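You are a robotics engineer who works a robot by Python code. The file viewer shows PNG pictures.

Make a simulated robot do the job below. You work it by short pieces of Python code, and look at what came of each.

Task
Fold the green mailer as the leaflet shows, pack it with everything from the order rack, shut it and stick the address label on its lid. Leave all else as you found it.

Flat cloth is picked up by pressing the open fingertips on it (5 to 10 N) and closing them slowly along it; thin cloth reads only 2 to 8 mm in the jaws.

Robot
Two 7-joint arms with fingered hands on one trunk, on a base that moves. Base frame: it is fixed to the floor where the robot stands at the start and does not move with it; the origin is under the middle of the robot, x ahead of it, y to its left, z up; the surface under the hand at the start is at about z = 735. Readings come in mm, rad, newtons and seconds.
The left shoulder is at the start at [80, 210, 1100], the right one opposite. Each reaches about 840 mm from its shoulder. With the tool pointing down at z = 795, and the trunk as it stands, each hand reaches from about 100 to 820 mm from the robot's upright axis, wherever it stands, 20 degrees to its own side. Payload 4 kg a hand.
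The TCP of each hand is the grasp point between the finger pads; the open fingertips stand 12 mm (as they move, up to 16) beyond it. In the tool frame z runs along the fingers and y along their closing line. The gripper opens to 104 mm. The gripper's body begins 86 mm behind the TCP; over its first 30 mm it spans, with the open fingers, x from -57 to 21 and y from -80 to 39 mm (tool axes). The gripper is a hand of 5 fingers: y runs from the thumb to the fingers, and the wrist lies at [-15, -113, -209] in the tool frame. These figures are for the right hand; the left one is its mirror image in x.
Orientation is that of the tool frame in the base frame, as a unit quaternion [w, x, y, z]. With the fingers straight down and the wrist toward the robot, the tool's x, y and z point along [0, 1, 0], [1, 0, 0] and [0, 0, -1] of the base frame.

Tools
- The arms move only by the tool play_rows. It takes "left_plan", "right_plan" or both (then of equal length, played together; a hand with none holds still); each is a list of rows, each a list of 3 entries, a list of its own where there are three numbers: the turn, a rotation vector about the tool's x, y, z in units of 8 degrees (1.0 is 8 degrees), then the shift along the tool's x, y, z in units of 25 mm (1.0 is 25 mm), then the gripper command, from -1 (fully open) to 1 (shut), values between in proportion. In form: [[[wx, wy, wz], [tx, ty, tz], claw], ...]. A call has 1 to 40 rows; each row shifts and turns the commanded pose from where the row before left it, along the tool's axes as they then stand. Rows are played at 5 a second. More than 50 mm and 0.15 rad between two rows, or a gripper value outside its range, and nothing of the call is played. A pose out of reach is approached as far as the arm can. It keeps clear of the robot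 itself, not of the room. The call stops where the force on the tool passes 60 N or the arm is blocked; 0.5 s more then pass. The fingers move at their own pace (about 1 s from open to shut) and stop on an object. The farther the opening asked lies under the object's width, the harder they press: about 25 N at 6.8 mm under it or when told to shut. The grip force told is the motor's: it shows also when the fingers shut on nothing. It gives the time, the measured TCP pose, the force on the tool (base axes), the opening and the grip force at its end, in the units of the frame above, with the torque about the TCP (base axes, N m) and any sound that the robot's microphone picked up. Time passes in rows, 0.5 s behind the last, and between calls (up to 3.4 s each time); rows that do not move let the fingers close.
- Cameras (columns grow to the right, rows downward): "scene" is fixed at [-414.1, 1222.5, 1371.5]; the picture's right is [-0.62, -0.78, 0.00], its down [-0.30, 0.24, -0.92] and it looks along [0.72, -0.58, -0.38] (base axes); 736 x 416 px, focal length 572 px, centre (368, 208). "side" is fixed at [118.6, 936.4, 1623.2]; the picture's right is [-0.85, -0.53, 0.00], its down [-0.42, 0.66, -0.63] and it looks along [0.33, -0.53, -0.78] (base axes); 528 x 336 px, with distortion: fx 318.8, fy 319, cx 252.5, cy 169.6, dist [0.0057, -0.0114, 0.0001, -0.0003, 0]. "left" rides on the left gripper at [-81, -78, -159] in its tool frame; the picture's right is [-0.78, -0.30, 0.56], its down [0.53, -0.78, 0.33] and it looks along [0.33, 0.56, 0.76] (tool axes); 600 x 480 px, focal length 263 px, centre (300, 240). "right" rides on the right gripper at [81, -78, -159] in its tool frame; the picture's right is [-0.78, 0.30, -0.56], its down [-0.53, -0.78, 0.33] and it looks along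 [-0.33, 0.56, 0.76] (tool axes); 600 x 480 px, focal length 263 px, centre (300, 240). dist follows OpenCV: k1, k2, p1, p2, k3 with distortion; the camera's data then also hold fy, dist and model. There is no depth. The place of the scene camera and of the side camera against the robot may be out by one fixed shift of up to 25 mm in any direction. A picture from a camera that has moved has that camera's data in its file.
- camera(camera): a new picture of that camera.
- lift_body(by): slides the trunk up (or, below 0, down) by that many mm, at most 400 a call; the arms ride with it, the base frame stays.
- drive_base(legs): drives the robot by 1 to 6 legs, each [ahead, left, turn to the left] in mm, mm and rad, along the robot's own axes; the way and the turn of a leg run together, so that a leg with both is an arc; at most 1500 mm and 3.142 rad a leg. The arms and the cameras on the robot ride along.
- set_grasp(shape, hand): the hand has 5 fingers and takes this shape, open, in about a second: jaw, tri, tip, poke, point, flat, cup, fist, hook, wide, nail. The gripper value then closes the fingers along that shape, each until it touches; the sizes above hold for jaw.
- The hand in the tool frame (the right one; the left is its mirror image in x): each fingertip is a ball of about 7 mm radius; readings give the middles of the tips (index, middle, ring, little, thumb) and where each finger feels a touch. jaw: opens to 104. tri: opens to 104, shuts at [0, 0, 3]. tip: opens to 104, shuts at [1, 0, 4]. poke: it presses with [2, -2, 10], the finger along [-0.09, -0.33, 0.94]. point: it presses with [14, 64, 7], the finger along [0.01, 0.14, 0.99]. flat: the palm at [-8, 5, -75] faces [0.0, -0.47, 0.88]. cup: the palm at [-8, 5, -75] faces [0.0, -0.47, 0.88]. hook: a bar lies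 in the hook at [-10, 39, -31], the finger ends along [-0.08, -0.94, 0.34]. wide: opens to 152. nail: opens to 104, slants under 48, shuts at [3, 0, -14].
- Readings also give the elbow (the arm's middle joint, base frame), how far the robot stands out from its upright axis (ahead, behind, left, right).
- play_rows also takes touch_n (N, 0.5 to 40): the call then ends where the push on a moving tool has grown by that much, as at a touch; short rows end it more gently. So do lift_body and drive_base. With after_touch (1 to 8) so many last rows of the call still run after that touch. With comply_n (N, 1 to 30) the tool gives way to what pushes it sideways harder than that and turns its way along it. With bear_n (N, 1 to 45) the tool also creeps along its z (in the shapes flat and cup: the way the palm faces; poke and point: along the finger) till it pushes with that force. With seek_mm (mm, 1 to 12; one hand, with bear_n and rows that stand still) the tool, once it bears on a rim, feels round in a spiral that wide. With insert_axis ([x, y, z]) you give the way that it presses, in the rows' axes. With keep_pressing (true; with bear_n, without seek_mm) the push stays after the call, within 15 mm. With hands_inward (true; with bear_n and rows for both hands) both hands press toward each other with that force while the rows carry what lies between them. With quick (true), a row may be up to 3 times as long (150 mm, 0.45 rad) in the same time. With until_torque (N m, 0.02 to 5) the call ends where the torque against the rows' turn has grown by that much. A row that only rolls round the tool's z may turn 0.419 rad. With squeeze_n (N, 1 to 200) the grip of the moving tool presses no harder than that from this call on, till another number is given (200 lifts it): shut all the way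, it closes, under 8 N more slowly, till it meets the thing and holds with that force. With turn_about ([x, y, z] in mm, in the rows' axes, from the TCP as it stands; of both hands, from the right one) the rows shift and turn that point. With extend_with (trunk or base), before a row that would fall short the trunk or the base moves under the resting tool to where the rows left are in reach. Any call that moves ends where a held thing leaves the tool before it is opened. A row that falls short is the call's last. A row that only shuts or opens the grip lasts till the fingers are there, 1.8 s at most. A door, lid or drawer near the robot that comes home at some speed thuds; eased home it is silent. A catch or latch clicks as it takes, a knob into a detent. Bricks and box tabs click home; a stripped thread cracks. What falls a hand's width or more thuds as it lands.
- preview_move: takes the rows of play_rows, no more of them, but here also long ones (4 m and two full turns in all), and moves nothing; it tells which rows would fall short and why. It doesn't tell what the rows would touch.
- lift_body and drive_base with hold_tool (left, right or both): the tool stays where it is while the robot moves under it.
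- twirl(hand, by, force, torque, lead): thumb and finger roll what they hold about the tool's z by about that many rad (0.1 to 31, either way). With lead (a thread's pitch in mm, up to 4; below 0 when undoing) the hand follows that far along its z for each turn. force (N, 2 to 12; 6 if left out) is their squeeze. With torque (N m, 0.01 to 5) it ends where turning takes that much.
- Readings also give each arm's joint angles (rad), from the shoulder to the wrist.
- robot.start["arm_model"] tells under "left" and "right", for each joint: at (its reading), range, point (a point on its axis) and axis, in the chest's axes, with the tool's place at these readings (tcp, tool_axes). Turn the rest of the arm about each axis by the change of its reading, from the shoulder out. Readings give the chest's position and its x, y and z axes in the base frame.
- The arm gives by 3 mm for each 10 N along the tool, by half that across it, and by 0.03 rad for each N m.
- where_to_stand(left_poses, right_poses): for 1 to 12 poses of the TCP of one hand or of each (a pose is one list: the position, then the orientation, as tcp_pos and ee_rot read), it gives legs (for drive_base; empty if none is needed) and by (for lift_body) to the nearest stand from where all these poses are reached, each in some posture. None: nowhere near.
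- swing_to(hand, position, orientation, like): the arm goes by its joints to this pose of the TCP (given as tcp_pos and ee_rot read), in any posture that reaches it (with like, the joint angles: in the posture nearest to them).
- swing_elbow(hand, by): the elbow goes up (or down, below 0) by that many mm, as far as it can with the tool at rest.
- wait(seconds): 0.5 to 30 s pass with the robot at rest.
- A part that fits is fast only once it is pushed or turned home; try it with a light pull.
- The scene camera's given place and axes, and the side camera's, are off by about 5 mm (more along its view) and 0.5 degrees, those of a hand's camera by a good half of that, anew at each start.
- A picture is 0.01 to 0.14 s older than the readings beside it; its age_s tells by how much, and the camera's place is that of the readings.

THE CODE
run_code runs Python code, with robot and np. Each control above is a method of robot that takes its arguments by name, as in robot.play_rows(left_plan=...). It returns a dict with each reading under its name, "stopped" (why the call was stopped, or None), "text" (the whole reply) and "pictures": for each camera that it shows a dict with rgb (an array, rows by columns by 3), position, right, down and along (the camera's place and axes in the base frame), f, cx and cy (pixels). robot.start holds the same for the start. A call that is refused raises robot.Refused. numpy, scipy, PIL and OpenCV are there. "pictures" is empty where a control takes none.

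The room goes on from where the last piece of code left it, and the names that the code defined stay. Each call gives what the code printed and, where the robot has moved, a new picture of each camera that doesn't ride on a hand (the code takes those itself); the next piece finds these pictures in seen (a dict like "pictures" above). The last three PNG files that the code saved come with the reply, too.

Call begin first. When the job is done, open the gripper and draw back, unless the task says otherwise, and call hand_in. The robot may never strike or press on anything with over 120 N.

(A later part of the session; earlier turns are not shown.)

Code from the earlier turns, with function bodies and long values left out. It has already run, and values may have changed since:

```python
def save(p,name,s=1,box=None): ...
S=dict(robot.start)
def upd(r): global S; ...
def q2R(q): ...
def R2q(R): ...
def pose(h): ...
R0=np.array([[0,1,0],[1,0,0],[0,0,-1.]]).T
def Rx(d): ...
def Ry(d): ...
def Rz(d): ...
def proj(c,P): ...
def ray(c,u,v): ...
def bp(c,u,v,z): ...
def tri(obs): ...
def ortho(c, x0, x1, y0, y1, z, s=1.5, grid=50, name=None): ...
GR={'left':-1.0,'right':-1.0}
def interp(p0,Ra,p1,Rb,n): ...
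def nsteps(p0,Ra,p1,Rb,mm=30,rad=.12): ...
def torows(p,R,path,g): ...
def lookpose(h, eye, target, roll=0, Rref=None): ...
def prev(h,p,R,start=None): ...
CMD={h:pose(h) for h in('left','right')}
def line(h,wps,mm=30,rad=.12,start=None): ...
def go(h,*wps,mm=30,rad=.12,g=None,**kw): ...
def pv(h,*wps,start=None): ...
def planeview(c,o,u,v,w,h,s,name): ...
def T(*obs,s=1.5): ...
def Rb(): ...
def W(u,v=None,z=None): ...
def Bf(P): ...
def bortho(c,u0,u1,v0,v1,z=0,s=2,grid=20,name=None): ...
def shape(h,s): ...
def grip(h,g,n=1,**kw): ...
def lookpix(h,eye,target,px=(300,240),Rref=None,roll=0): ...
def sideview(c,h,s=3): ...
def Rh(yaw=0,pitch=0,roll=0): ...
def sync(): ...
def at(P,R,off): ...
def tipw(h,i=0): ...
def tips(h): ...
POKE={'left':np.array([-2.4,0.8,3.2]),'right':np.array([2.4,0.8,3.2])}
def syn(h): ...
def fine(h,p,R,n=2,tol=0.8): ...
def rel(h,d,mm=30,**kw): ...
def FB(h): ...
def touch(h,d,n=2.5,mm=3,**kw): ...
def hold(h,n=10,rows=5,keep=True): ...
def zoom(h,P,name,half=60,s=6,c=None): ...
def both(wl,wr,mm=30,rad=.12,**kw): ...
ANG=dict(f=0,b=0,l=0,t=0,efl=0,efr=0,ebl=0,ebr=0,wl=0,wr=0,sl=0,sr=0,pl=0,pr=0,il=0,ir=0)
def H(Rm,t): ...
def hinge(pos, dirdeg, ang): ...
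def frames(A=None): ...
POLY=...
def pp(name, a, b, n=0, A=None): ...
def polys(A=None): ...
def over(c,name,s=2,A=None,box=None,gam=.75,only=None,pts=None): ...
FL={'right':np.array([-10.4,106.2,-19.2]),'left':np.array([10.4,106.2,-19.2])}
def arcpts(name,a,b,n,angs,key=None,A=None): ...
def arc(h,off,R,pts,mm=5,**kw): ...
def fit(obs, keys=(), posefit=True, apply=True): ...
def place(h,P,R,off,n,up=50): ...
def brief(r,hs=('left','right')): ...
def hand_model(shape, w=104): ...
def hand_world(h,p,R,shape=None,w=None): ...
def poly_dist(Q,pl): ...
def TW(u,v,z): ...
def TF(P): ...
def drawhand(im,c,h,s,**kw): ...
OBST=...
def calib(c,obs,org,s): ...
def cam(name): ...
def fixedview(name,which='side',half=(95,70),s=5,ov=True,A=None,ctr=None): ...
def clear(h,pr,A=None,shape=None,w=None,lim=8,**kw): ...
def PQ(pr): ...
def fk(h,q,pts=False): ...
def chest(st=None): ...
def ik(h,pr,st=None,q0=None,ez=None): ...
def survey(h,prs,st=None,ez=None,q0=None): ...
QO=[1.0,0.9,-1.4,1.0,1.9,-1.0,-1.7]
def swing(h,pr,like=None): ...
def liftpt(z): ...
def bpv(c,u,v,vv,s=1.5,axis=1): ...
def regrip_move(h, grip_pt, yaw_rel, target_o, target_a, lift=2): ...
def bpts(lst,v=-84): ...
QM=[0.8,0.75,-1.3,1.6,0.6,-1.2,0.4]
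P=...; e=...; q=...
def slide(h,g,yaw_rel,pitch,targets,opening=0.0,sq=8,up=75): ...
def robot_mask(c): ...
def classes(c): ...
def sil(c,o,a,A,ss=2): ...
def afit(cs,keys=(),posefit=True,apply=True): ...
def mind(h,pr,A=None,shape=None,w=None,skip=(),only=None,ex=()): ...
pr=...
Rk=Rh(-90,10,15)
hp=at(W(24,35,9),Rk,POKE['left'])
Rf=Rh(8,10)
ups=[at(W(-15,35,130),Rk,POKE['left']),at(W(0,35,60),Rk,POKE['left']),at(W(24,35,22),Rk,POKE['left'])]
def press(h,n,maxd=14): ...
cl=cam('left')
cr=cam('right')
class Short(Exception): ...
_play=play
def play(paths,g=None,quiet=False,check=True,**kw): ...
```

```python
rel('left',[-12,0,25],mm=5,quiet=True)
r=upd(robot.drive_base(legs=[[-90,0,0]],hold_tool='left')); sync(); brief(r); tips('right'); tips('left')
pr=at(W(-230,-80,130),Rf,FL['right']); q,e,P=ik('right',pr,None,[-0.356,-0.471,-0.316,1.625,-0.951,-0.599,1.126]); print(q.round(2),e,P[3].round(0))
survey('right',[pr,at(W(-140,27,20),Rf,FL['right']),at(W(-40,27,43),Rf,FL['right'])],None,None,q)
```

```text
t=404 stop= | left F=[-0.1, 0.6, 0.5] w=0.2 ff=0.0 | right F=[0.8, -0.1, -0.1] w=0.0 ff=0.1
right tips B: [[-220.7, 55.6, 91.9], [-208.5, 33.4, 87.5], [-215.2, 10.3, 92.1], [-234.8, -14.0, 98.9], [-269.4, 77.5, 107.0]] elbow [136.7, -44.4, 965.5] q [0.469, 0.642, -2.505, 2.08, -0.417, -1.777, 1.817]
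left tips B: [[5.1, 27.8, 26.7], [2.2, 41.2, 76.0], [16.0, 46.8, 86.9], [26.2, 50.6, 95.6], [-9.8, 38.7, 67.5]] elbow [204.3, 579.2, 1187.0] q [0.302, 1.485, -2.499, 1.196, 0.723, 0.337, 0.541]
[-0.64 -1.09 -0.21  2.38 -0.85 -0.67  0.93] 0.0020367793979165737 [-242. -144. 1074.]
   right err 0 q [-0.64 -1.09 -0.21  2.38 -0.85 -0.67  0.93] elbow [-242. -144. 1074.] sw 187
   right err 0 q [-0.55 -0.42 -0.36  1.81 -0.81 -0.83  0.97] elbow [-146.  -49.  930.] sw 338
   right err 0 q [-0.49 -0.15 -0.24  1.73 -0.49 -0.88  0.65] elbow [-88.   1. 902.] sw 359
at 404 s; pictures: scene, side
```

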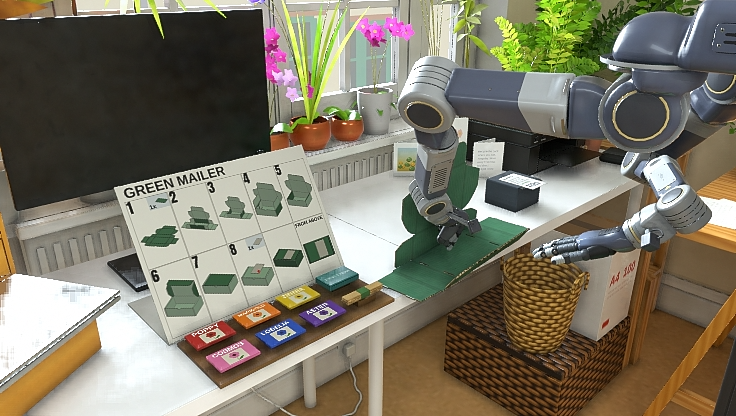

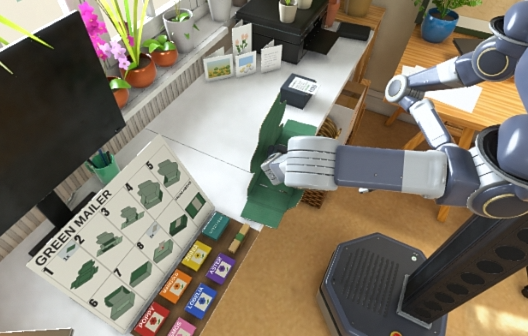

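```python
def jpath(h,qa,qb,n=6):
    c,Rc=chest()
    for t in np.linspace(0,1,n):
        p,R,P=fk(h,np.array(qa)*(1-t)+np.array(qb)*t); print('   tcp',(c+Rc@p).round(0),'elbow',(c+Rc@P[3]).round(0),'wrist',(c+Rc@P[5]).round(0))
mid=(np.array([270,-110,980.]),Rz(0)@Ry(-15)@R0)
pv('right',(CMD['right'][0]+[40,-120,40],None),mid)
qa=survey('right',[mid],None,None,S['right_joint angles'])[0]
qb=survey('right',[mid],None,None,[-0.3,0.2,0.3,2.0,0,-1.5,0])[0]
jpath('right',qa,qb)
```

```text
9 right hand would fall short: row 2, 3, 4, 5, 6, 7, 8, 9 (row 2: joint 3 at its end (1 is at the shoulder); short by 45.0 mm and 0.0 rad; another posture of the arm reaches the last pose; with extend_with the robot looks for a place from which the rows are in reach)
   right err 0 q [ 1.81  2.12 -2.14  2.25 -0.16 -0.24  2.07] elbow [ -95. -206. 1361.] sw 222
   right err 0 q [ 0.31  0.31  0.68  2.25  0.53 -1.86 -0.63] elbow [ 41.  33. 906.] sw 222
   tcp [ 270. -110.  980.] elbow [ -95. -206. 1361.] wrist [ 106. -125. 1153.]
   tcp [ 400.   37. 1170.] elbow [ -17. -256. 1251.] wrist [ 174.  -28. 1212.]
   tcp [ 392.   47. 1343.] elbow [  72. -235. 1133.] wrist [ 165.    8. 1283.]
   tcp [ 378.  -58. 1345.] elbow [ 124. -151. 1027.] wrist [ 144.  -32. 1302.]
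   tcp [ 363. -124. 1179.] elbow [112. -46. 949.] wrist [ 136.  -91. 1245.]
   tcp [ 270. -110.  980.] elbow [ 41.  33. 906.] wrist [ 106. -125. 1153.]
at 404 s; pictures: scene, side
```

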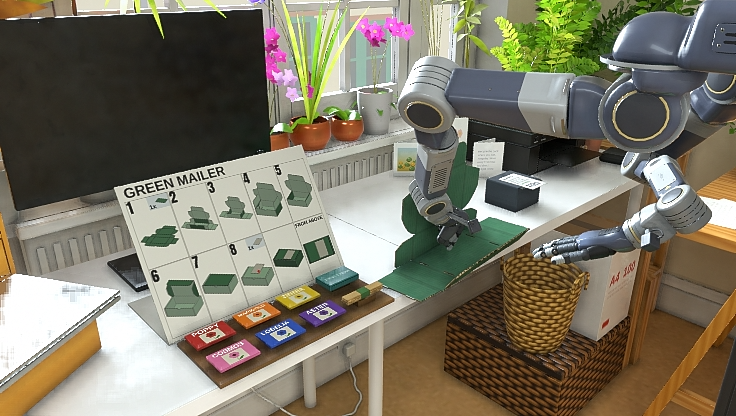

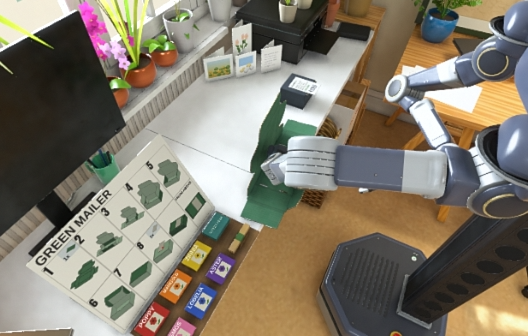

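```python
r=upd(robot.swing_elbow(hand='right',by=-80)); sync(); brief(r,['right']); tips('right')
pv('right',at(W(-150,27,20),Rf,FL['right']),at(W(-40,27,43),Rf,FL['right']))
```

```text
t=405 stop= | right F=[0.8, 1.2, -0.1] w=0.0 ff=0.1
  | right hand out of reach, approached as far as the arm can: row 1
right tips B: [[-221.3, 55.6, 91.6], [-209.1, 33.4, 87.2], [-215.8, 10.3, 91.8], [-235.4, -14.0, 98.6], [-270.0, 77.5, 106.7]] elbow [116.5, -57.9, 955.2] q [0.588, 0.593, -2.552, 2.08, -0.482, -1.742, 1.738]
4 every row is in reach
at 405 s; pictures: scene, side
```

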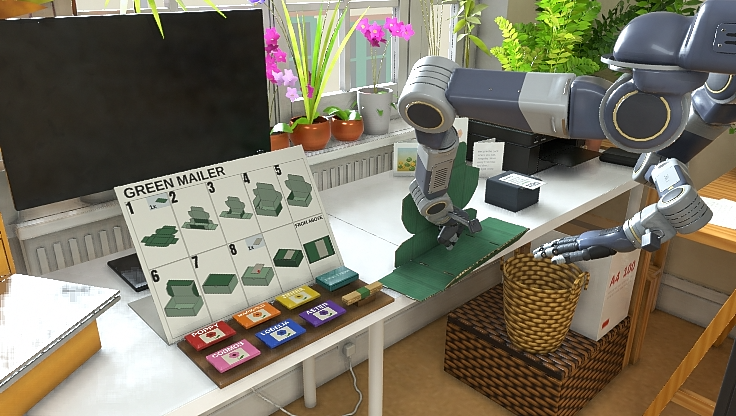

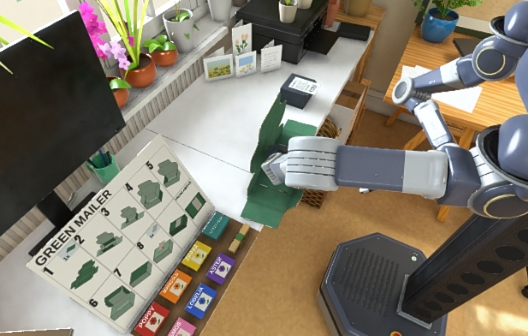

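```python
fine('left',*at(W(17,33,18),Rk,POKE['left']),n=1); press('left',18)
cl=cam('left'); cr=cam('right'); afit([cl,cr],['f']); 
syn('right'); FL['right']=np.array(S['right_fingertips'][1])
go('right',at(W(-170,27,10),Rf,FL['right']),quiet=True); fine('right',*at(W(-120,27,10),Rf,FL['right']),n=1); tips('right')
arc('right',FL['right'],Rf,arcpts('f',50,-27,-9,[25,35,45,55,65,75,85,95,105,113,120,125,129,133]),mm=6); print(FB('left'))
cl=cam('left'); over(cl,'a.png',1.5,{'f':133})
arc('right',FL['right'],Rf,arcpts('f',50,-27,-9,[120,105,90,75]),mm=8,quiet=True); rel('right',[-30,0,0],quiet=True)
ANG['f']=91
cl=cam('left'); cr=cam('right'); afit([cl,cr],['f']); over(cl,'b.png',1.5); over(cr,'c.png',1.5)
```

```text
t=408 stop=stopped in row 6 (left hand): the force on the tool changed by as much | left F=[-1.0, -0.0, 0.7] w=0.2 ff=0.1
  err left [1.2 0.7 6.1] [ 0.002 -0.002  0.002]
press left [-2.1  3.9 18.9] depth 9.4 [18.7 35.6 10.1]
afit shift [ 5.6 -2.6  0.2] {'f': 49.4} cost 13585->7125
box in table frame [-130.1   13.1    0. ] yaw 10.4
right tips B: [[-135.6, 49.8, 14.0], [-123.4, 27.5, 9.6], [-130.2, 4.5, 14.0], [-149.9, -19.8, 20.5], [-184.4, 71.7, 28.8]] elbow [130.3, -78.6, 976.2] q [0.614, 0.702, -2.417, 1.761, -0.387, -1.309, 1.798]
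t=418 stop= | right F=[-5.1, -0.3, 1.7] w=0.0 ff=0.0
  | left_touch: [[-5.4, 3.9, 10.8], -, -, -, -]
  | right_touch: [-, [-10.3, 110.5, -16.4], -, -, -]
  err right [-0.7 -2.2  1.4] [ 0.003 -0.017  0.007]
[ 0.7  2.9 16.1]
afit shift [-3.9  3.6  0.7] {'f': 75.3} cost 17996->12505
box in table frame [-134.4   16.2    0. ] yaw 11.1
at 421 s; pictures: scene, side, a.png, b.png, c.png
```

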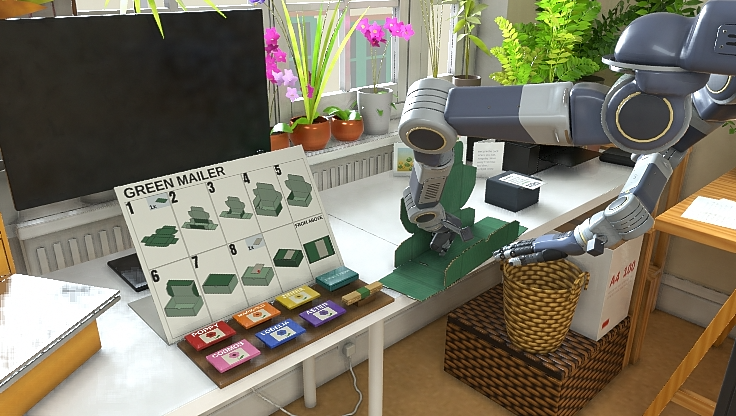

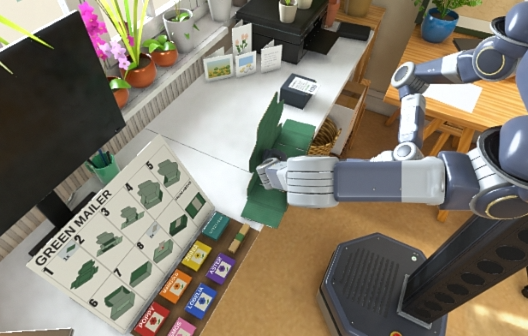

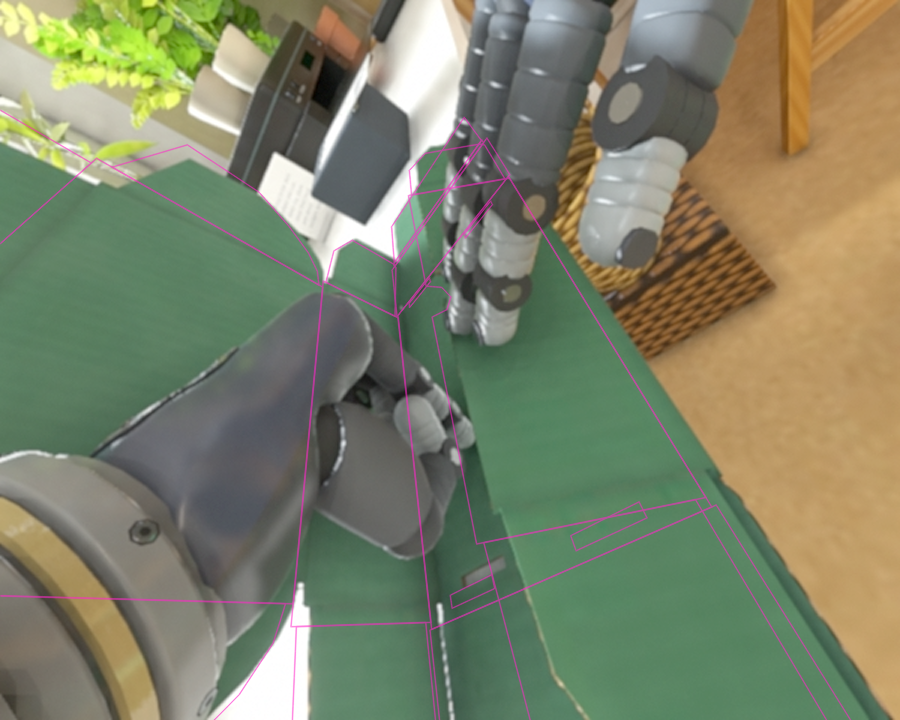

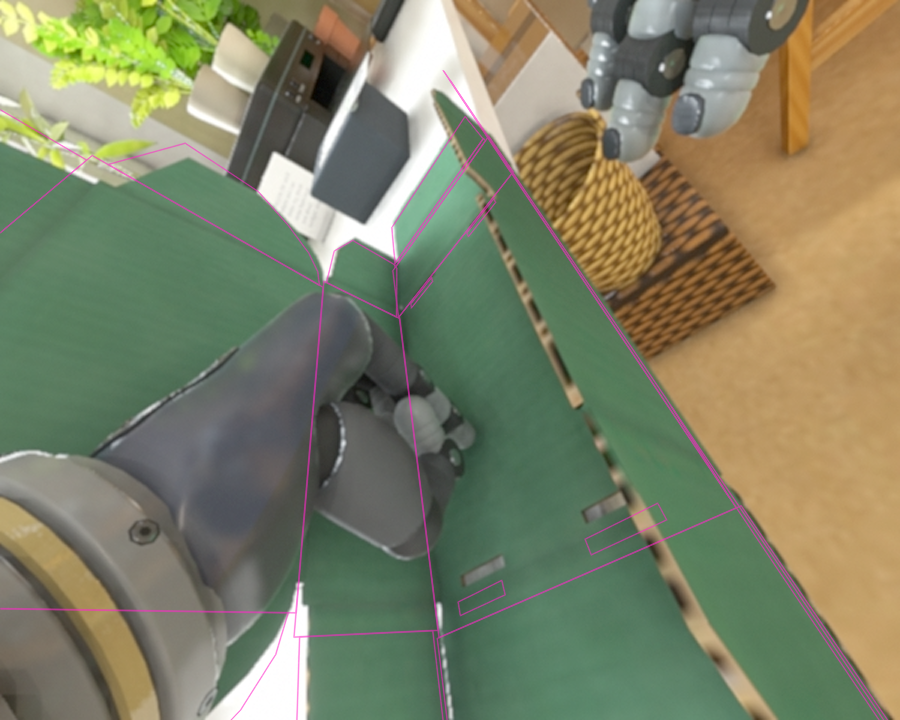

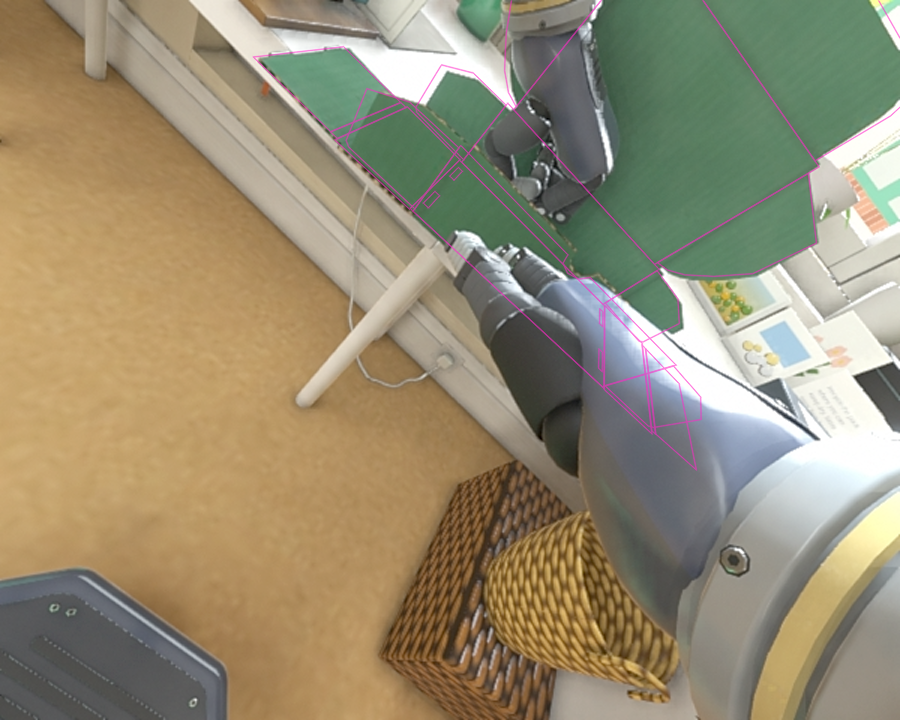

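```python
ANG['f']=90
fit([(cl,1.5,'base',35,101.5,483,571),(cl,1.5,'f',65,-105.3,578,404),(cl,1.5,'efr',62,-47,435,93),(cl,1.5,'base',66.7,105.3,439,604),(cl,1.5,'l',0,98,300,584),(cl,1.5,'l',0,-98,326,283),(cl,1.5,'base',66.7,-105.3,400,309),
     (cr,1.5,'il',63,61,259,58),(cr,1.5,'il',63,-61,347,48),(cr,1.5,'efl',62,47,378,92),(cr,1.5,'ebl',62,-47,447,72),(cr,1.5,'l',0,-98,665,269),(cr,1.5,'f',65,-11,576,266)],['f','b'])
over(cl,'b.png',1.5); over(cr,'c.png',1.5)
```

```text
shift [-3.8 -7.9  0.3] {'f': 90.4, 'b': 90.6} res [2.2 0.4 2.6 2.6 2.4 2.3 0.5 6.1 3.9 5.  0.3 3.8 9.5]
BX [400.1 270.8 736. ] 11.3 in table frame [-137.2    7.9    0. ]
at 421 s; pictures: b.png, c.png
```

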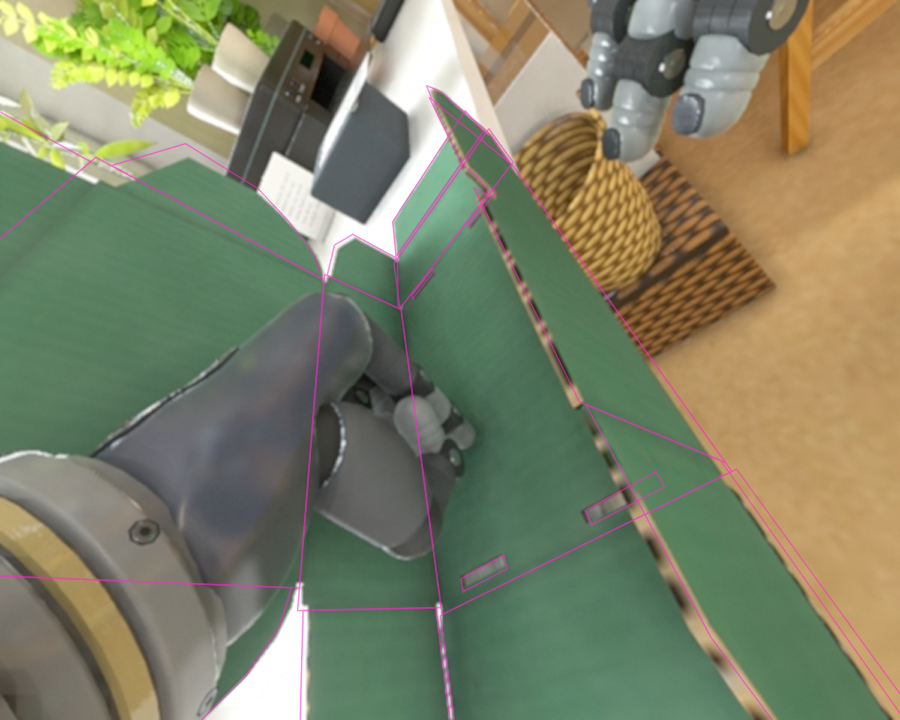

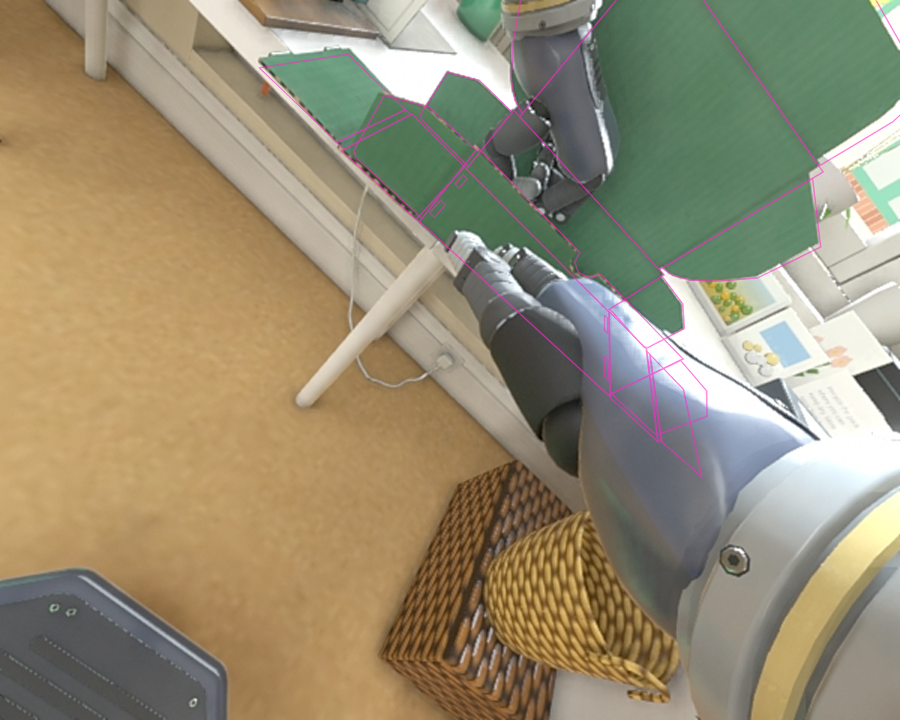

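```python
ANG.update(f=90.4,b=92)
PT={'left':np.array([-13.5,61,1.]),'right':np.array([13.5,61,1.])}
def earpt(k,phi,a=44,z=24,n=-9): 
    sg={'efl':1,'efr':-1,'ebl':-1,'ebr':1}[k]; return pp(k,a,sg*z,n,{k:phi})
def score(h,pr,A,k,shape,other=None):
    lb,P,r=hand_world(h,*pr,shape); Pb=Bf(P); tipm=(lb=='index')&(np.linalg.norm(P-P[np.where(lb=='index')[0][-1]],axis=1)<22)
    best=(1e9,'')
    for kk,Fm in frames(A).items():
        d=poly_dist((Pb-Fm[:3,3])@Fm[:3,:3],POLY[kk])-r-1
        if kk==k: d=np.where(tipm,d+9,d)
        i=d.argmin()
        if d[i]<best[0]: best=(d[i],kk+'/'+lb[i])
    if other is not None:
        lb2,P2,r2=hand_world('left' if h=='right' else 'right',*other); D=np.linalg.norm(P[:,None]-P2[None],axis=-1)-r[:,None]-r2[None]-12
        if D.min()<best[0]: best=(D.min(),'other')
    return best
for k,A0 in(('efr',{}),('ebr',{'efr':92})):
    print(k)
    for phi in(0,45,90,133):
        out=[]
        for yaw in(0,20,40,60,75,90,105):
            for pit in(0,12,24):
                for roll in(0,20):
                    pr=at(W(earpt(k,phi)),Rh(yaw,pit,roll),PT['right']); s=score('right',pr,{**A0,k:phi},k,'point',pose('left')); out.append((round(s[0]),yaw,pit,roll,s[1]))
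        out.sort(reverse=True); print(phi,earpt(k,phi).round(0),[o[:4] for o in out if o[0]>=4][:30], out[0])
```

```text
efr
0 [ -76. -149.   25.] [(9, 40, 24, 0), (9, 20, 24, 20), (9, 20, 24, 0), (9, 20, 12, 0), (9, 0, 24, 20), (9, 0, 24, 0), (9, 0, 12, 20), (9, 0, 12, 0), (8, 40, 12, 0), (7, 20, 12, 20), (6, 60, 24, 0), (6, 0, 0, 20), (6, 0, 0, 0), (5, 40, 24, 20), (5, 20, 0, 0), (4, 60, 12, 0), (4, 40, 0, 0)] (9, 40, 24, 0, 'efr/index')
45 [ -42. -143.   25.] [(9, 90, 24, 0), (9, 75, 24, 0), (9, 75, 12, 0), (9, 60, 24, 20), (9, 60, 24, 0), (9, 60, 12, 0), (9, 40, 24, 20), (9, 40, 24, 0), (9, 40, 12, 20), (9, 40, 12, 0), (9, 20, 24, 20), (9, 20, 24, 0), (9, 20, 12, 20), (9, 20, 12, 0), (9, 20, 0, 20), (9, 0, 24, 20), (9, 0, 24, 0), (9, 0, 12, 20), (9, 0, 0, 20), (8, 75, 24, 20), (8, 60, 12, 20), (8, 0, 12, 0), (7, 90, 12, 0), (7, 40, 0, 20), (6, 105, 24, 0), (6, 60, 0, 0), (6, 40, 0, 0), (6, 20, 0, 0), (5, 75, 0, 0), (5, 0, 0, 0)] (9, 90, 24, 0, 'efr/index')
90 [ -23. -114.   25.] [(10, 90, 24, 0), (10, 90, 12, 0), (10, 75, 24, 20), (10, 75, 24, 0), (10, 75, 12, 20), (10, 75, 12, 0), (10, 60, 24, 20), (10, 60, 24, 0), (10, 60, 12, 20), (10, 60, 12, 0), (10, 60, 0, 20), (10, 40, 24, 20), (10, 40, 24, 0), (10, 40, 12, 20), (10, 40, 0, 20), (10, 20, 24, 20), (10, 20, 12, 20), (10, 20, 0, 20), (8, 75, 0, 20), (8, 40, 12, 0), (6, 75, 0, 0), (6, 60, 0, 0), (6, 20, 24, 0), (5, 0, 24, 20), (5, 0, 12, 20), (5, 0, 0, 20), (4, 90, 0, 0), (4, 40, 0, 0), (4, 20, 12, 0)] (10, 90, 24, 0, 'efr/index')
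133 [-28. -82.  25.] [(10, 90, 24, 0), (10, 75, 24, 20), (10, 75, 12, 20), (10, 60, 24, 20), (10, 60, 12, 20), (10, 60, 0, 20), (8, 90, 12, 0), (8, 75, 24, 0), (6, 75, 12, 0), (5, 90, 0, 0), (5, 60, 24, 0), (4, 75, 0, 0), (4, 60, 12, 0), (4, 40, 0, 20)] (10, 90, 24, 0, 'efr/index')
ebr
0 [  75. -149.   25.] [(9, 105, 24, 20), (9, 105, 12, 20), (9, 105, 0, 20), (9, 90, 24, 20), (9, 90, 12, 20), (9, 90, 0, 20), (6, 75, 12, 20), (6, 75, 0, 20), (5, 105, 24, 0), (5, 75, 24, 20), (4, 105, 12, 0)] (9, 105, 24, 20, 'ebr/index')
45 [  41. -143.   24.] [(10, 105, 24, 0), (10, 105, 12, 20), (10, 105, 12, 0), (10, 105, 0, 20), (10, 90, 24, 20), (10, 90, 24, 0), (10, 90, 12, 20), (10, 90, 0, 20), (10, 75, 24, 20), (10, 75, 12, 20), (10, 75, 0, 20), (10, 60, 24, 20), (10, 60, 12, 20), (10, 60, 0, 20), (9, 105, 24, 20), (9, 90, 12, 0), (9, 75, 24, 0), (8, 40, 12, 20), (8, 40, 0, 20), (7, 75, 12, 0), (7, 40, 24, 20), (6, 105, 0, 0), (5, 90, 0, 0), (5, 60, 24, 0), (4, 75, 0, 0), (4, 60, 12, 0)] (10, 105, 24, 0, 'ebr/index')
90 [  22. -114.   23.] [(10, 105, 24, 20), (10, 105, 24, 0), (10, 90, 24, 20), (10, 90, 24, 0), (10, 75, 24, 20), (10, 75, 24, 0), (10, 75, 12, 20), (10, 75, 12, 0), (10, 60, 24, 20), (10, 60, 24, 0), (10, 60, 12, 20), (10, 60, 12, 0), (10, 40, 24, 20), (10, 40, 24, 0), (10, 40, 12, 20), (10, 40, 0, 20), (10, 20, 24, 20), (10, 20, 12, 20), (10, 20, 0, 20), (9, 90, 12, 20), (8, 60, 0, 20), (8, 40, 12, 0), (7, 90, 12, 0), (7, 0, 24, 20), (7, 0, 12, 20), (7, 0, 0, 20), (6, 20, 24, 0), (5, 60, 0, 0), (4, 40, 0, 0), (4, 20, 12, 0)] (10, 105, 24, 20, 'ebr/index')
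133 [ 28. -82.  24.] [(9, 75, 24, 0), (9, 60, 24, 20), (8, 75, 24, 20), (4, 60, 24, 0)] (9, 75, 24, 0, 'wr/ring')
at 421 s; pictures: none, as the robot has not moved
```

```python
rel('left',[-6,0,15],mm=5,quiet=True); go('left',at(W(-10,40,70),Rk,POKE['left']),at(W(-30,60,150),Rh(-70,15,8),POKE['left']),quiet=True)
rel('right',[-20,0,60],quiet=True); shape('right','point'); sync()
def EAR(h,k,phis,oris,a=44,z=24):
    ph=[o[0] for o in oris]; out=[]
    for phi in phis:
        o=[np.interp(phi,ph,[x[i] for x in oris]) for i in(1,2,3)]
        if h=='left': o=[-o[0],o[1],-o[2]]
        out.append(at(W(earpt(k,phi,a,z)),Rh(*o),PT[h]))
    return out
OF=[(-20,28,20,0),(0,30,20,0),(45,50,20,5),(90,65,20,12),(135,72,20,15)]
OB=[(-20,92,15,20),(0,90,15,20),(45,80,18,18),(90,68,22,18),(135,62,24,18)]
Rhold=Rh(-70,20,8); hp=at(W(-3,-18,9),Rhold,POKE['left']); print(clear('left',hp,{'efr':133,'ebr':133},'poke',lim=14))
for k,o in(('efr',OF),('ebr',OB)):
    for phi,pr in zip((-15,45,90,133),EAR('right',k,(-15,45,90,133),o)): print(k,phi,clear('right',pr,{k:max(phi,0)},'point',lim=14,other=(*hp,'poke')))
st=[20,245,.1,1170]
survey('right',EAR('right','efr',(-15,45,90,133),OF)+EAR('right','ebr',(-15,45,90,133),OB),st,1000,QM); survey('left',[hp],st,1000,QO)
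```

```text
base/index:-0 TABLE/index:3 f/thumb:13
efr -15 efr/index:12
efr 45 efr/index:0
efr 90 efr/index:1
efr 133 efr/index:1
ebr -15 ebr/index:12
ebr 45 STAND/wrist:-4 ebr/index:1 LABEL/wrist:5
ebr 90 STAND/wrist:-10 LABEL/wrist:-3 ebr/index:1 sr/index:14
ebr 133 STAND/wrist:-3 ebr/index:0 LABEL/wrist:2 sr/middle:14
   right err 37 q [ 1.88  1.25 -2.58  1.97  2.14 -0.11 -1.44] elbow [  51. -239. 1090.] sw 298
   right err 0 q [ 1.88  0.96 -2.21  1.69  1.98 -0.76 -1.51] elbow [  54. -201. 1008.] sw 368
   right err 0 q [ 1.44  0.94 -1.99  1.43  2.1  -1.02 -1.52] elbow [ 160. -202. 1000.] sw 428
   right err 0 q [ 1.27  0.94 -1.96  1.37  2.13 -1.07 -1.51] elbow [ 200. -192. 1000.] sw 440
   right err 6 q [ 0.27  1.1  -0.6   0.02  1.28 -1.79 -1.96] elbow [ 375.  -12. 1019.] sw 599
   right err 0 q [ 0.83  0.96 -1.55  0.76  2.08 -1.51 -1.66] elbow [ 291. -136.  998.] sw 542
   right err 0 q [ 1.11  0.95 -1.84  1.09  2.26 -1.2  -1.59] elbow [ 236. -177. 1000.] sw 492
   right err 0 q [ 1.15  0.94 -1.95  1.21  2.35 -1.   -1.58] elbow [ 227. -181. 1000.] sw 471
   left err 0 q [ 0.88  0.9  -2.22  1.77 -0.09 -0.34  0.79] elbow [201. 671. 994.] sw 348
at 426 s; pictures: scene, side
```

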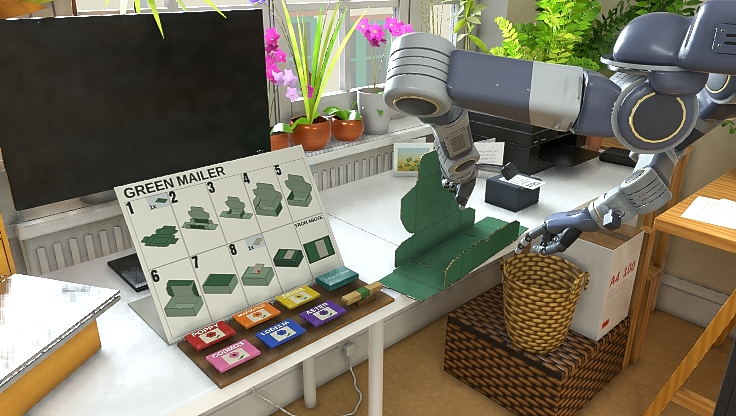

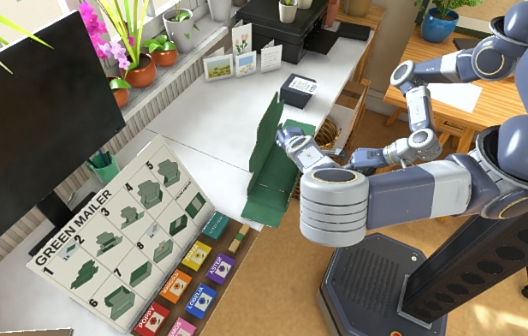

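```python
def envd(h,pr,shape=None,w=None):
    lb,P,r=hand_world(h,*pr,shape,w); Pt=TF(P); out=[]
    for k in('STAND','LABEL','RACK'):
        lo,hi=OBST[k]; out.append((np.linalg.norm(np.maximum(0,np.maximum(np.array(lo)-Pt,Pt-np.array(hi))),axis=1)-r).min())
    Q=np.c_[Pt[:,1],(Pt-[-15,0,0])@np.array([.49,0,.872]),(Pt-[-15,0,0])@np.array([-.872,0,.49])]
    out.append((poly_dist(Q,[[270,0],[700,0],[700,308],[270,308]])-r).min()); return min(out)
for phi in(-10,20,45,90,115,133):
    out=[]
    for yaw in(20,35,50,60,75,90):
        for pit in(0,6,12,18):
            for roll in(0,10,20,30):
                pr=at(W(earpt('ebr',phi,44,30)),Rh(yaw,pit,roll),PT['right']); s=score('right',pr,{'efr':92,'ebr':max(phi,0)},'ebr','point',(*hp,'poke')); e=envd('right',pr,'point')
                if s[0]>=3 and e>=14: out.append((round(s[0]),yaw,pit,roll))
    out.sort(key=lambda o:(-min(o[0],7),o[1])); print(phi,out[:22])
```

```text
-10 [(7, 60, 0, 20), (9, 60, 0, 30), (9, 60, 6, 30), (9, 75, 0, 10), (12, 75, 0, 20), (15, 75, 0, 30), (8, 75, 6, 10), (11, 75, 6, 20), (15, 75, 6, 30), (8, 75, 12, 10), (12, 75, 12, 20), (9, 90, 0, 0), (13, 90, 0, 10), (17, 90, 0, 20), (17, 90, 0, 30), (9, 90, 6, 0), (13, 90, 6, 10), (17, 90, 6, 20), (17, 90, 6, 30), (8, 90, 12, 0), (13, 90, 12, 10), (17, 90, 12, 20)]
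20 [(9, 50, 0, 30), (8, 60, 0, 20), (9, 60, 0, 30), (7, 60, 6, 20), (9, 75, 0, 20), (9, 75, 0, 30), (9, 75, 6, 20), (9, 75, 6, 30), (9, 75, 12, 20), (7, 90, 0, 10), (10, 90, 0, 20), (9, 90, 0, 30), (8, 90, 6, 10), (9, 90, 6, 20), (9, 90, 6, 30), (9, 90, 12, 10), (9, 90, 12, 20), (9, 90, 12, 30), (6, 35, 0, 30), (6, 50, 0, 20), (6, 75, 0, 10), (6, 75, 6, 10)]
45 [(8, 20, 0, 30), (7, 20, 6, 30), (7, 20, 12, 30), (8, 35, 0, 20), (9, 35, 0, 30), (7, 35, 6, 20), (9, 35, 6, 30), (7, 35, 12, 20), (9, 50, 0, 20), (9, 50, 0, 30), (9, 50, 6, 20), (7, 60, 0, 10), (9, 60, 0, 20), (9, 60, 0, 30), (7, 60, 6, 10), (9, 60, 6, 20), (8, 60, 12, 10), (8, 75, 0, 10), (9, 75, 0, 20), (9, 75, 0, 30), (9, 75, 6, 10), (9, 75, 6, 20)]
90 [(10, 20, 0, 20), (10, 20, 0, 30), (7, 20, 6, 10), (10, 20, 6, 20), (10, 20, 6, 30), (8, 20, 12, 10), (10, 20, 12, 20), (10, 20, 12, 30), (9, 20, 18, 10), (10, 20, 18, 20), (10, 20, 18, 30), (7, 35, 0, 10), (10, 35, 0, 20), (10, 35, 0, 30), (9, 35, 6, 10), (10, 35, 6, 20), (10, 35, 6, 30), (7, 35, 12, 0), (10, 35, 12, 10), (10, 35, 12, 20), (10, 35, 12, 30), (8, 35, 18, 0)]
115 [(8, 35, 0, 20), (9, 35, 0, 30), (7, 35, 6, 20), (9, 35, 6, 30), (7, 35, 12, 20), (9, 35, 12, 30), (8, 35, 18, 20), (10, 35, 18, 30), (9, 50, 6, 10), (9, 50, 6, 20), (9, 50, 6, 30), (7, 50, 12, 0), (9, 50, 12, 10), (9, 50, 12, 20), (9, 50, 12, 30), (8, 50, 18, 0), (9, 50, 18, 10), (9, 50, 18, 20), (7, 60, 12, 0), (9, 60, 12, 10), (9, 60, 12, 20), (9, 60, 12, 30)]
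133 [(7, 50, 12, 20), (9, 50, 12, 30), (7, 50, 18, 20), (9, 60, 18, 10), (6, 35, 0, 30), (6, 60, 18, 20), (4, 35, 0, 20), (4, 35, 6, 30), (4, 60, 18, 0)]
at 426 s; pictures: none, as the robot has not moved
```

```python
OF=[(-20,40,18,0),(0,42,18,0),(45,55,18,5),(90,65,18,12),(135,72,18,15)]
OB=[(-20,74,3,22),(20,68,4,22),(45,58,6,22),(90,50,10,22),(115,50,12,22),(135,50,14,24)]
qs=survey('right',EAR('right','efr',(-15,45,90,133),OF)+EAR('right','ebr',(-15,45,90,133),OB,z=30),st,930,[0.5,0.4,-0.6,1.8,1.0,-1.2,-1.0])
sync()
tgt=at(W(-130,-190,130),Rh(45,15,0),PT['right'])
try: pv('right',at(W(-170,-60,130),Rh(25,15),PT['right']),tgt)
except Exception as e: print(e)
q,e,P=ik('right',tgt,None,qs[0],930); print(q.round(2),e); jpath('right',S['right_joint angles'],q)
```

```text
right err 0 q [-0.09 -0.58  0.62  1.92  1.3  -1.27 -1.52] elbow [-56.  21. 928.] sw 311
   right err 0 q [-1.1  -0.62  1.18  1.66  1.55 -1.22 -1.4 ] elbow [  38. -118.  930.] sw 375
   right err 0 q [-1.59 -0.64  1.45  1.45  1.64 -1.33 -1.37] elbow [ 122. -138.  930.] sw 422
   right err 0 q [-1.77 -0.64  1.51  1.4   1.66 -1.37 -1.36] elbow [ 156. -135.  930.] sw 434
   right err 82 q [-1.88 -0.86  1.57  1.37  1.68 -1.24 -1.2 ] elbow [ 193. -173.  974.] sw 439
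   right err 14 q [-1.88 -0.82  1.58  1.33  1.68 -1.29 -1.05] elbow [ 189. -166.  964.] sw 446
   right err 0 q [-1.72 -0.64  1.55  1.46  1.54 -1.27 -0.96] elbow [ 146. -137.  930.] sw 421
   right err 0 q [-1.76 -0.64  1.49  1.43  1.63 -1.18 -0.99] elbow [ 154. -135.  930.] sw 426
6 every row is in reach
[-0.19  0.33  1.08  1.76  0.67 -2.02 -1.49] 0.030545957880867006
   tcp [163. 253. 803.] elbow [139. -87. 987.] wrist [ 25. 192. 988.]
   tcp [270. 259. 879.] elbow [129. -51. 961.] wrist [ 123.  232. 1064.]
   tcp [329. 213. 926.] elbow [111. -12. 939.] wrist [ 212.  194. 1133.]
   tcp [347. 143. 930.] elbow [ 89.  25. 923.] wrist [ 272.   93. 1151.]
   tcp [331.  71. 899.] elbow [ 65.  57. 913.] wrist [ 277.  -33. 1107.]
   tcp [288.   2. 851.] elbow [ 43.  79. 908.] wrist [ 210. -142. 1024.]
at 426 s; pictures: scene, side
```

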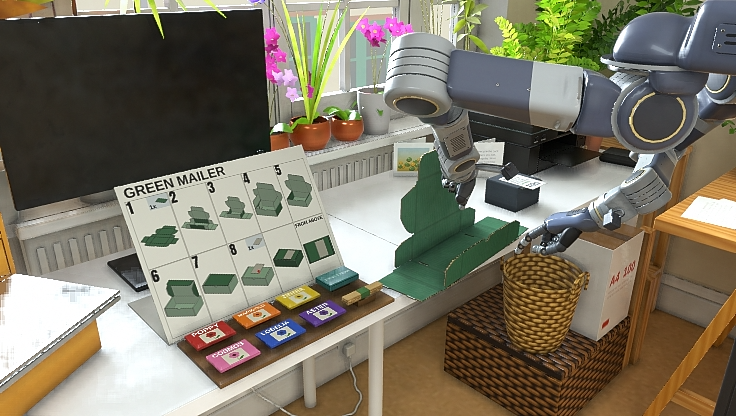

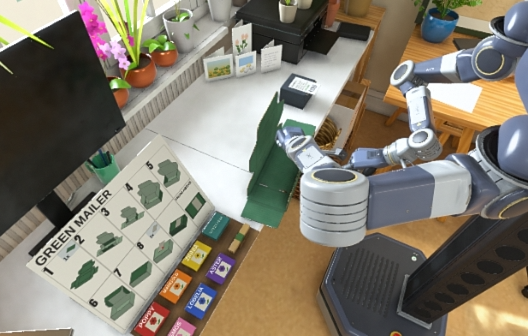

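```python
go('right',at(W(-170,-60,130),Rh(25,15),PT['right']),at(W(-70,-190,130),Rh(55,10,5),PT['right']),quiet=True); tips('right')
r=upd(robot.drive_base(legs=[[100,0,0]],hold_tool='both')); sync(); brief(r); print(S['robot x, y, heading'])
r=upd(robot.lift_body(by=-30,hold_tool='both')); sync(); brief(r); tips('left'); tips('right')
pv('right',at(W(-100,-150,110),Rh(40,18),PT['right']),*EAR('right','efr',(-15,45,90,133),OF))
pv('right',at(W(20,-215,90),Rh(65,3,22),PT['right']),*EAR('right','ebr',(-15,45,90,133),OB,z=30))
pv('left',at(W(-3,-18,120),Rhold,POKE['left']),hp)
```

```text
right tips B: [[-69.4, -191.2, 132.1], [-91.8, -272.6, 174.9], [-81.0, -284.2, 178.3], [-70.6, -290.8, 180.7], [-91.7, -220.3, 153.6]] elbow [87.9, -230.5, 1203.8] q [1.152, 1.578, -2.15, 1.401, -0.396, 0.766, 1.583]
t=432 stop= | left F=[-0.4, -0.1, 0.3] w=0.2 ff=0.0 | right F=[0.8, 0.0, 0.6] w=0.0 ff=0.1
[-35.3, 252.9, 0.076]
t=434 stop= | left F=[-0.4, 0.2, -0.7] w=0.2 ff=0.1 | right F=[-0.4, -0.4, -0.4] w=0.0 ff=0.1
left tips B: [[-34.2, 60.0, 147.7], [-35.3, 76.0, 196.2], [-23.2, 86.8, 204.8], [-14.0, 94.6, 211.9], [-46.6, 68.9, 189.4]] elbow [183.4, 722.2, 1180.7] q [0.892, 1.604, -2.063, 2.15, 0.487, -0.372, 0.836]
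right tips B: [[-68.5, -190.4, 131.3], [-91.1, -271.7, 174.1], [-80.3, -283.4, 177.6], [-70.0, -289.9, 180.0], [-90.9, -219.5, 152.8]] elbow [104.0, -244.8, 1218.0] q [1.438, 1.717, -2.185, 1.778, -0.414, 0.686, 1.545]
9 every row is in reach
8 every row is in reach
4 every row is in reach
at 433 s; pictures: scene, side
```

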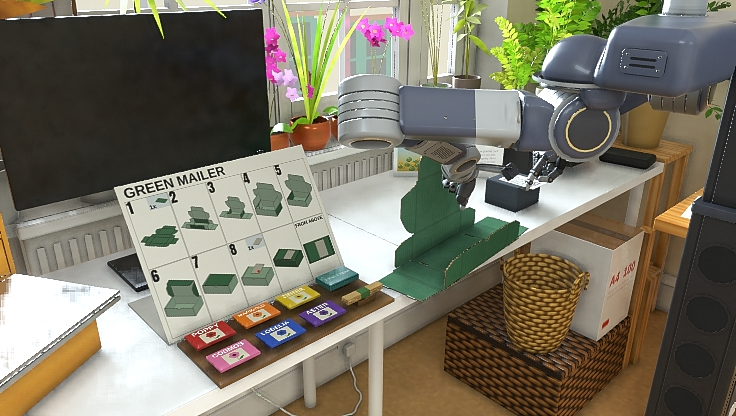

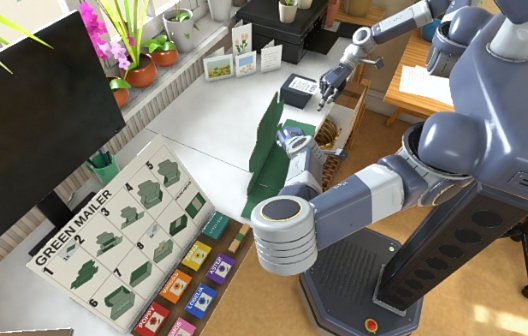

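```python
cl=cam('left'); cr=cam('right'); afit([cl,cr],['b','l']); over(cr,'a.png',1.5)
hp=at(W(-3,-18,9),Rhold,POKE['left'])
go('left',at(W(-5,-10,120),Rhold,POKE['left']),at(W(-3,-18,22),Rhold,POKE['left']),quiet=True); fine('left',*at(W(-3,-18,18),Rhold,POKE['left']),n=1); press('left',22)
PT['right']=np.array(S['right_fingertips'][0]); print(PT['right'])
syn('right'); E=EAR('right','efr',[-20]+list(range(-5,134,6)),OF)
go('right',(E[0][0]+[0,0,80],E[0][1]),E[0],quiet=True); fine('right',*E[0],n=1)
r=play({'right':line('right',E[1:],mm=6,rad=.06)}); print(FB('left'))
ANG['efr']=133
cl=cam('left'); cr=cam('right'); over(cl,'b.png',1.5); over(cr,'c.png',1.5)
```

```text
afit shift [ 1.9  3.7 -0.8] {'b': 91.6, 'l': -1.1} cost 8662->5352
box in table frame [-135.8   11.8    0. ] yaw 10.6
t=438 stop=stopped in row 5 (left hand): the force on the tool changed by as much | left F=[-0.2, -1.6, 0.3] w=0.2 ff=0.0
  err left [0.1 0.6 5.8] [-0.001  0.002 -0.   ]
press left [ 1.8  6.6 20.6] depth 10.2 [ -4.9 -18.9   9.2]
[13.2 63.5  0.5]
t=450 stop= | right F=[0.2, -0.0, 0.8] w=96.0 ff=0.1
  | left_touch: [[-4.6, 3.4, 11.6], -, -, -, -]
  | right_touch: [[19.1, 68.0, 3.7], -, -, -, -]
  err right [ 0.5 -0.7 -1.5] [-0.005  0.009 -0.006]
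[-0.8  7.2 19.3]
at 450 s; pictures: scene, side, a.png, b.png, c.png
```

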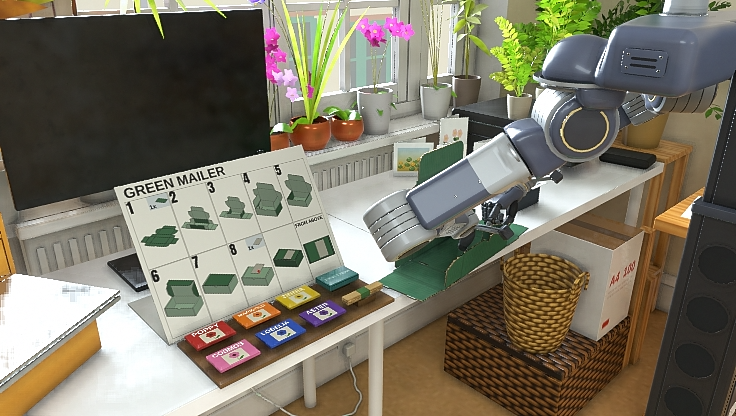

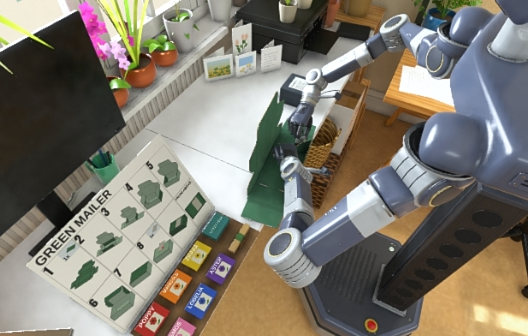

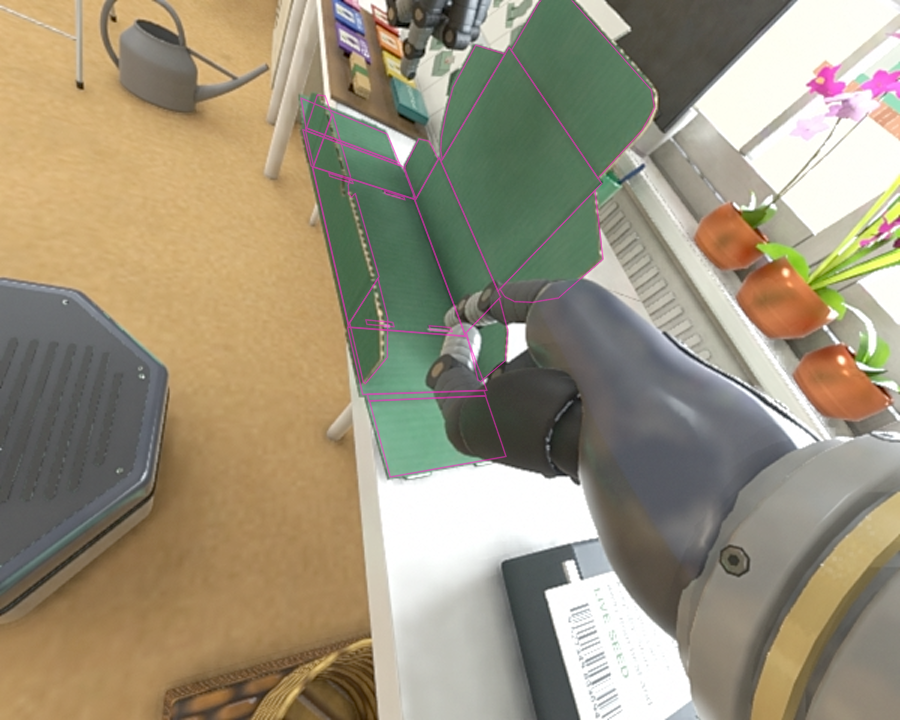

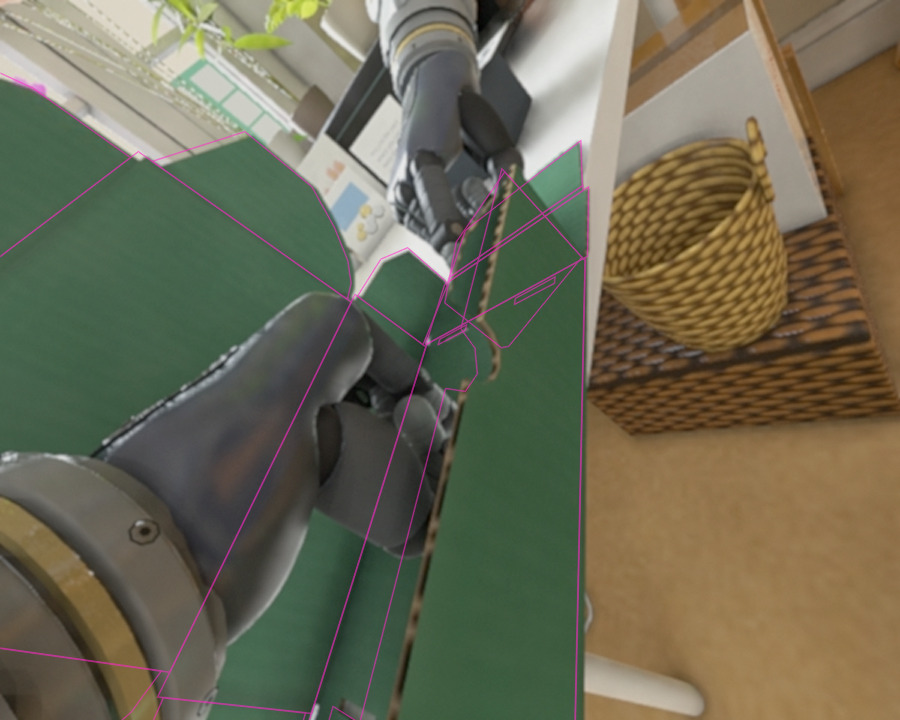

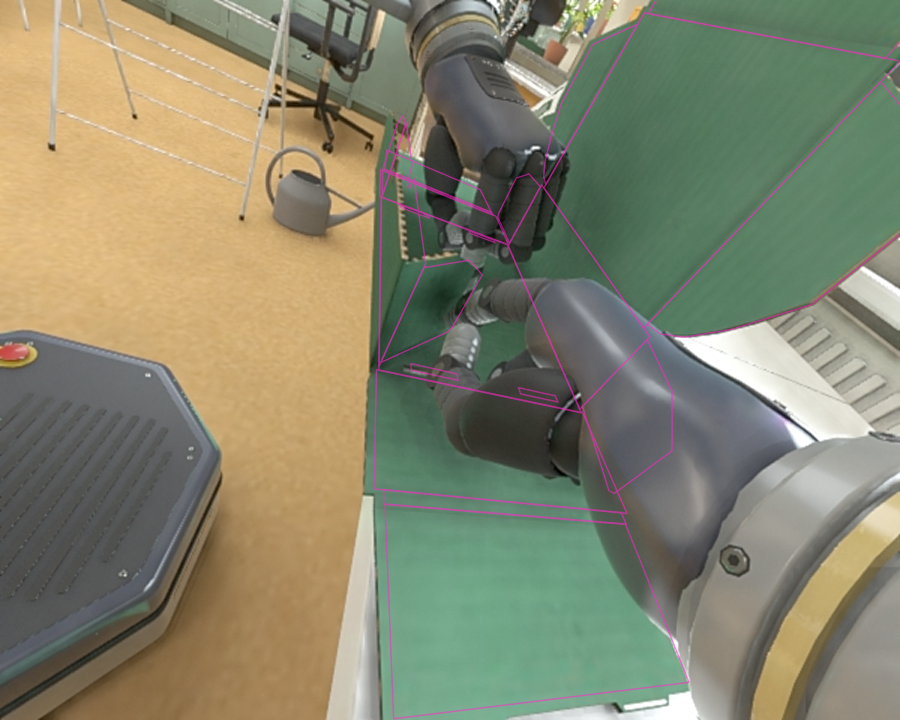

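```python
E=EAR('right','efr',[120,105,90,75,62],OF)
play({'right':line('right',E,mm=8)},quiet=True)
go('right',at(W(-20,-190,100),Rh(60,5,5),PT['right']),quiet=True)
ANG['efr']=92
cr=cam('right'); over(cr,'a.png',3,box=(130,60,430,340)); cl=cam('left'); over(cl,'b.png',1.5)
```

```text
at 454 s; pictures: scene, side, a.png, b.png
```

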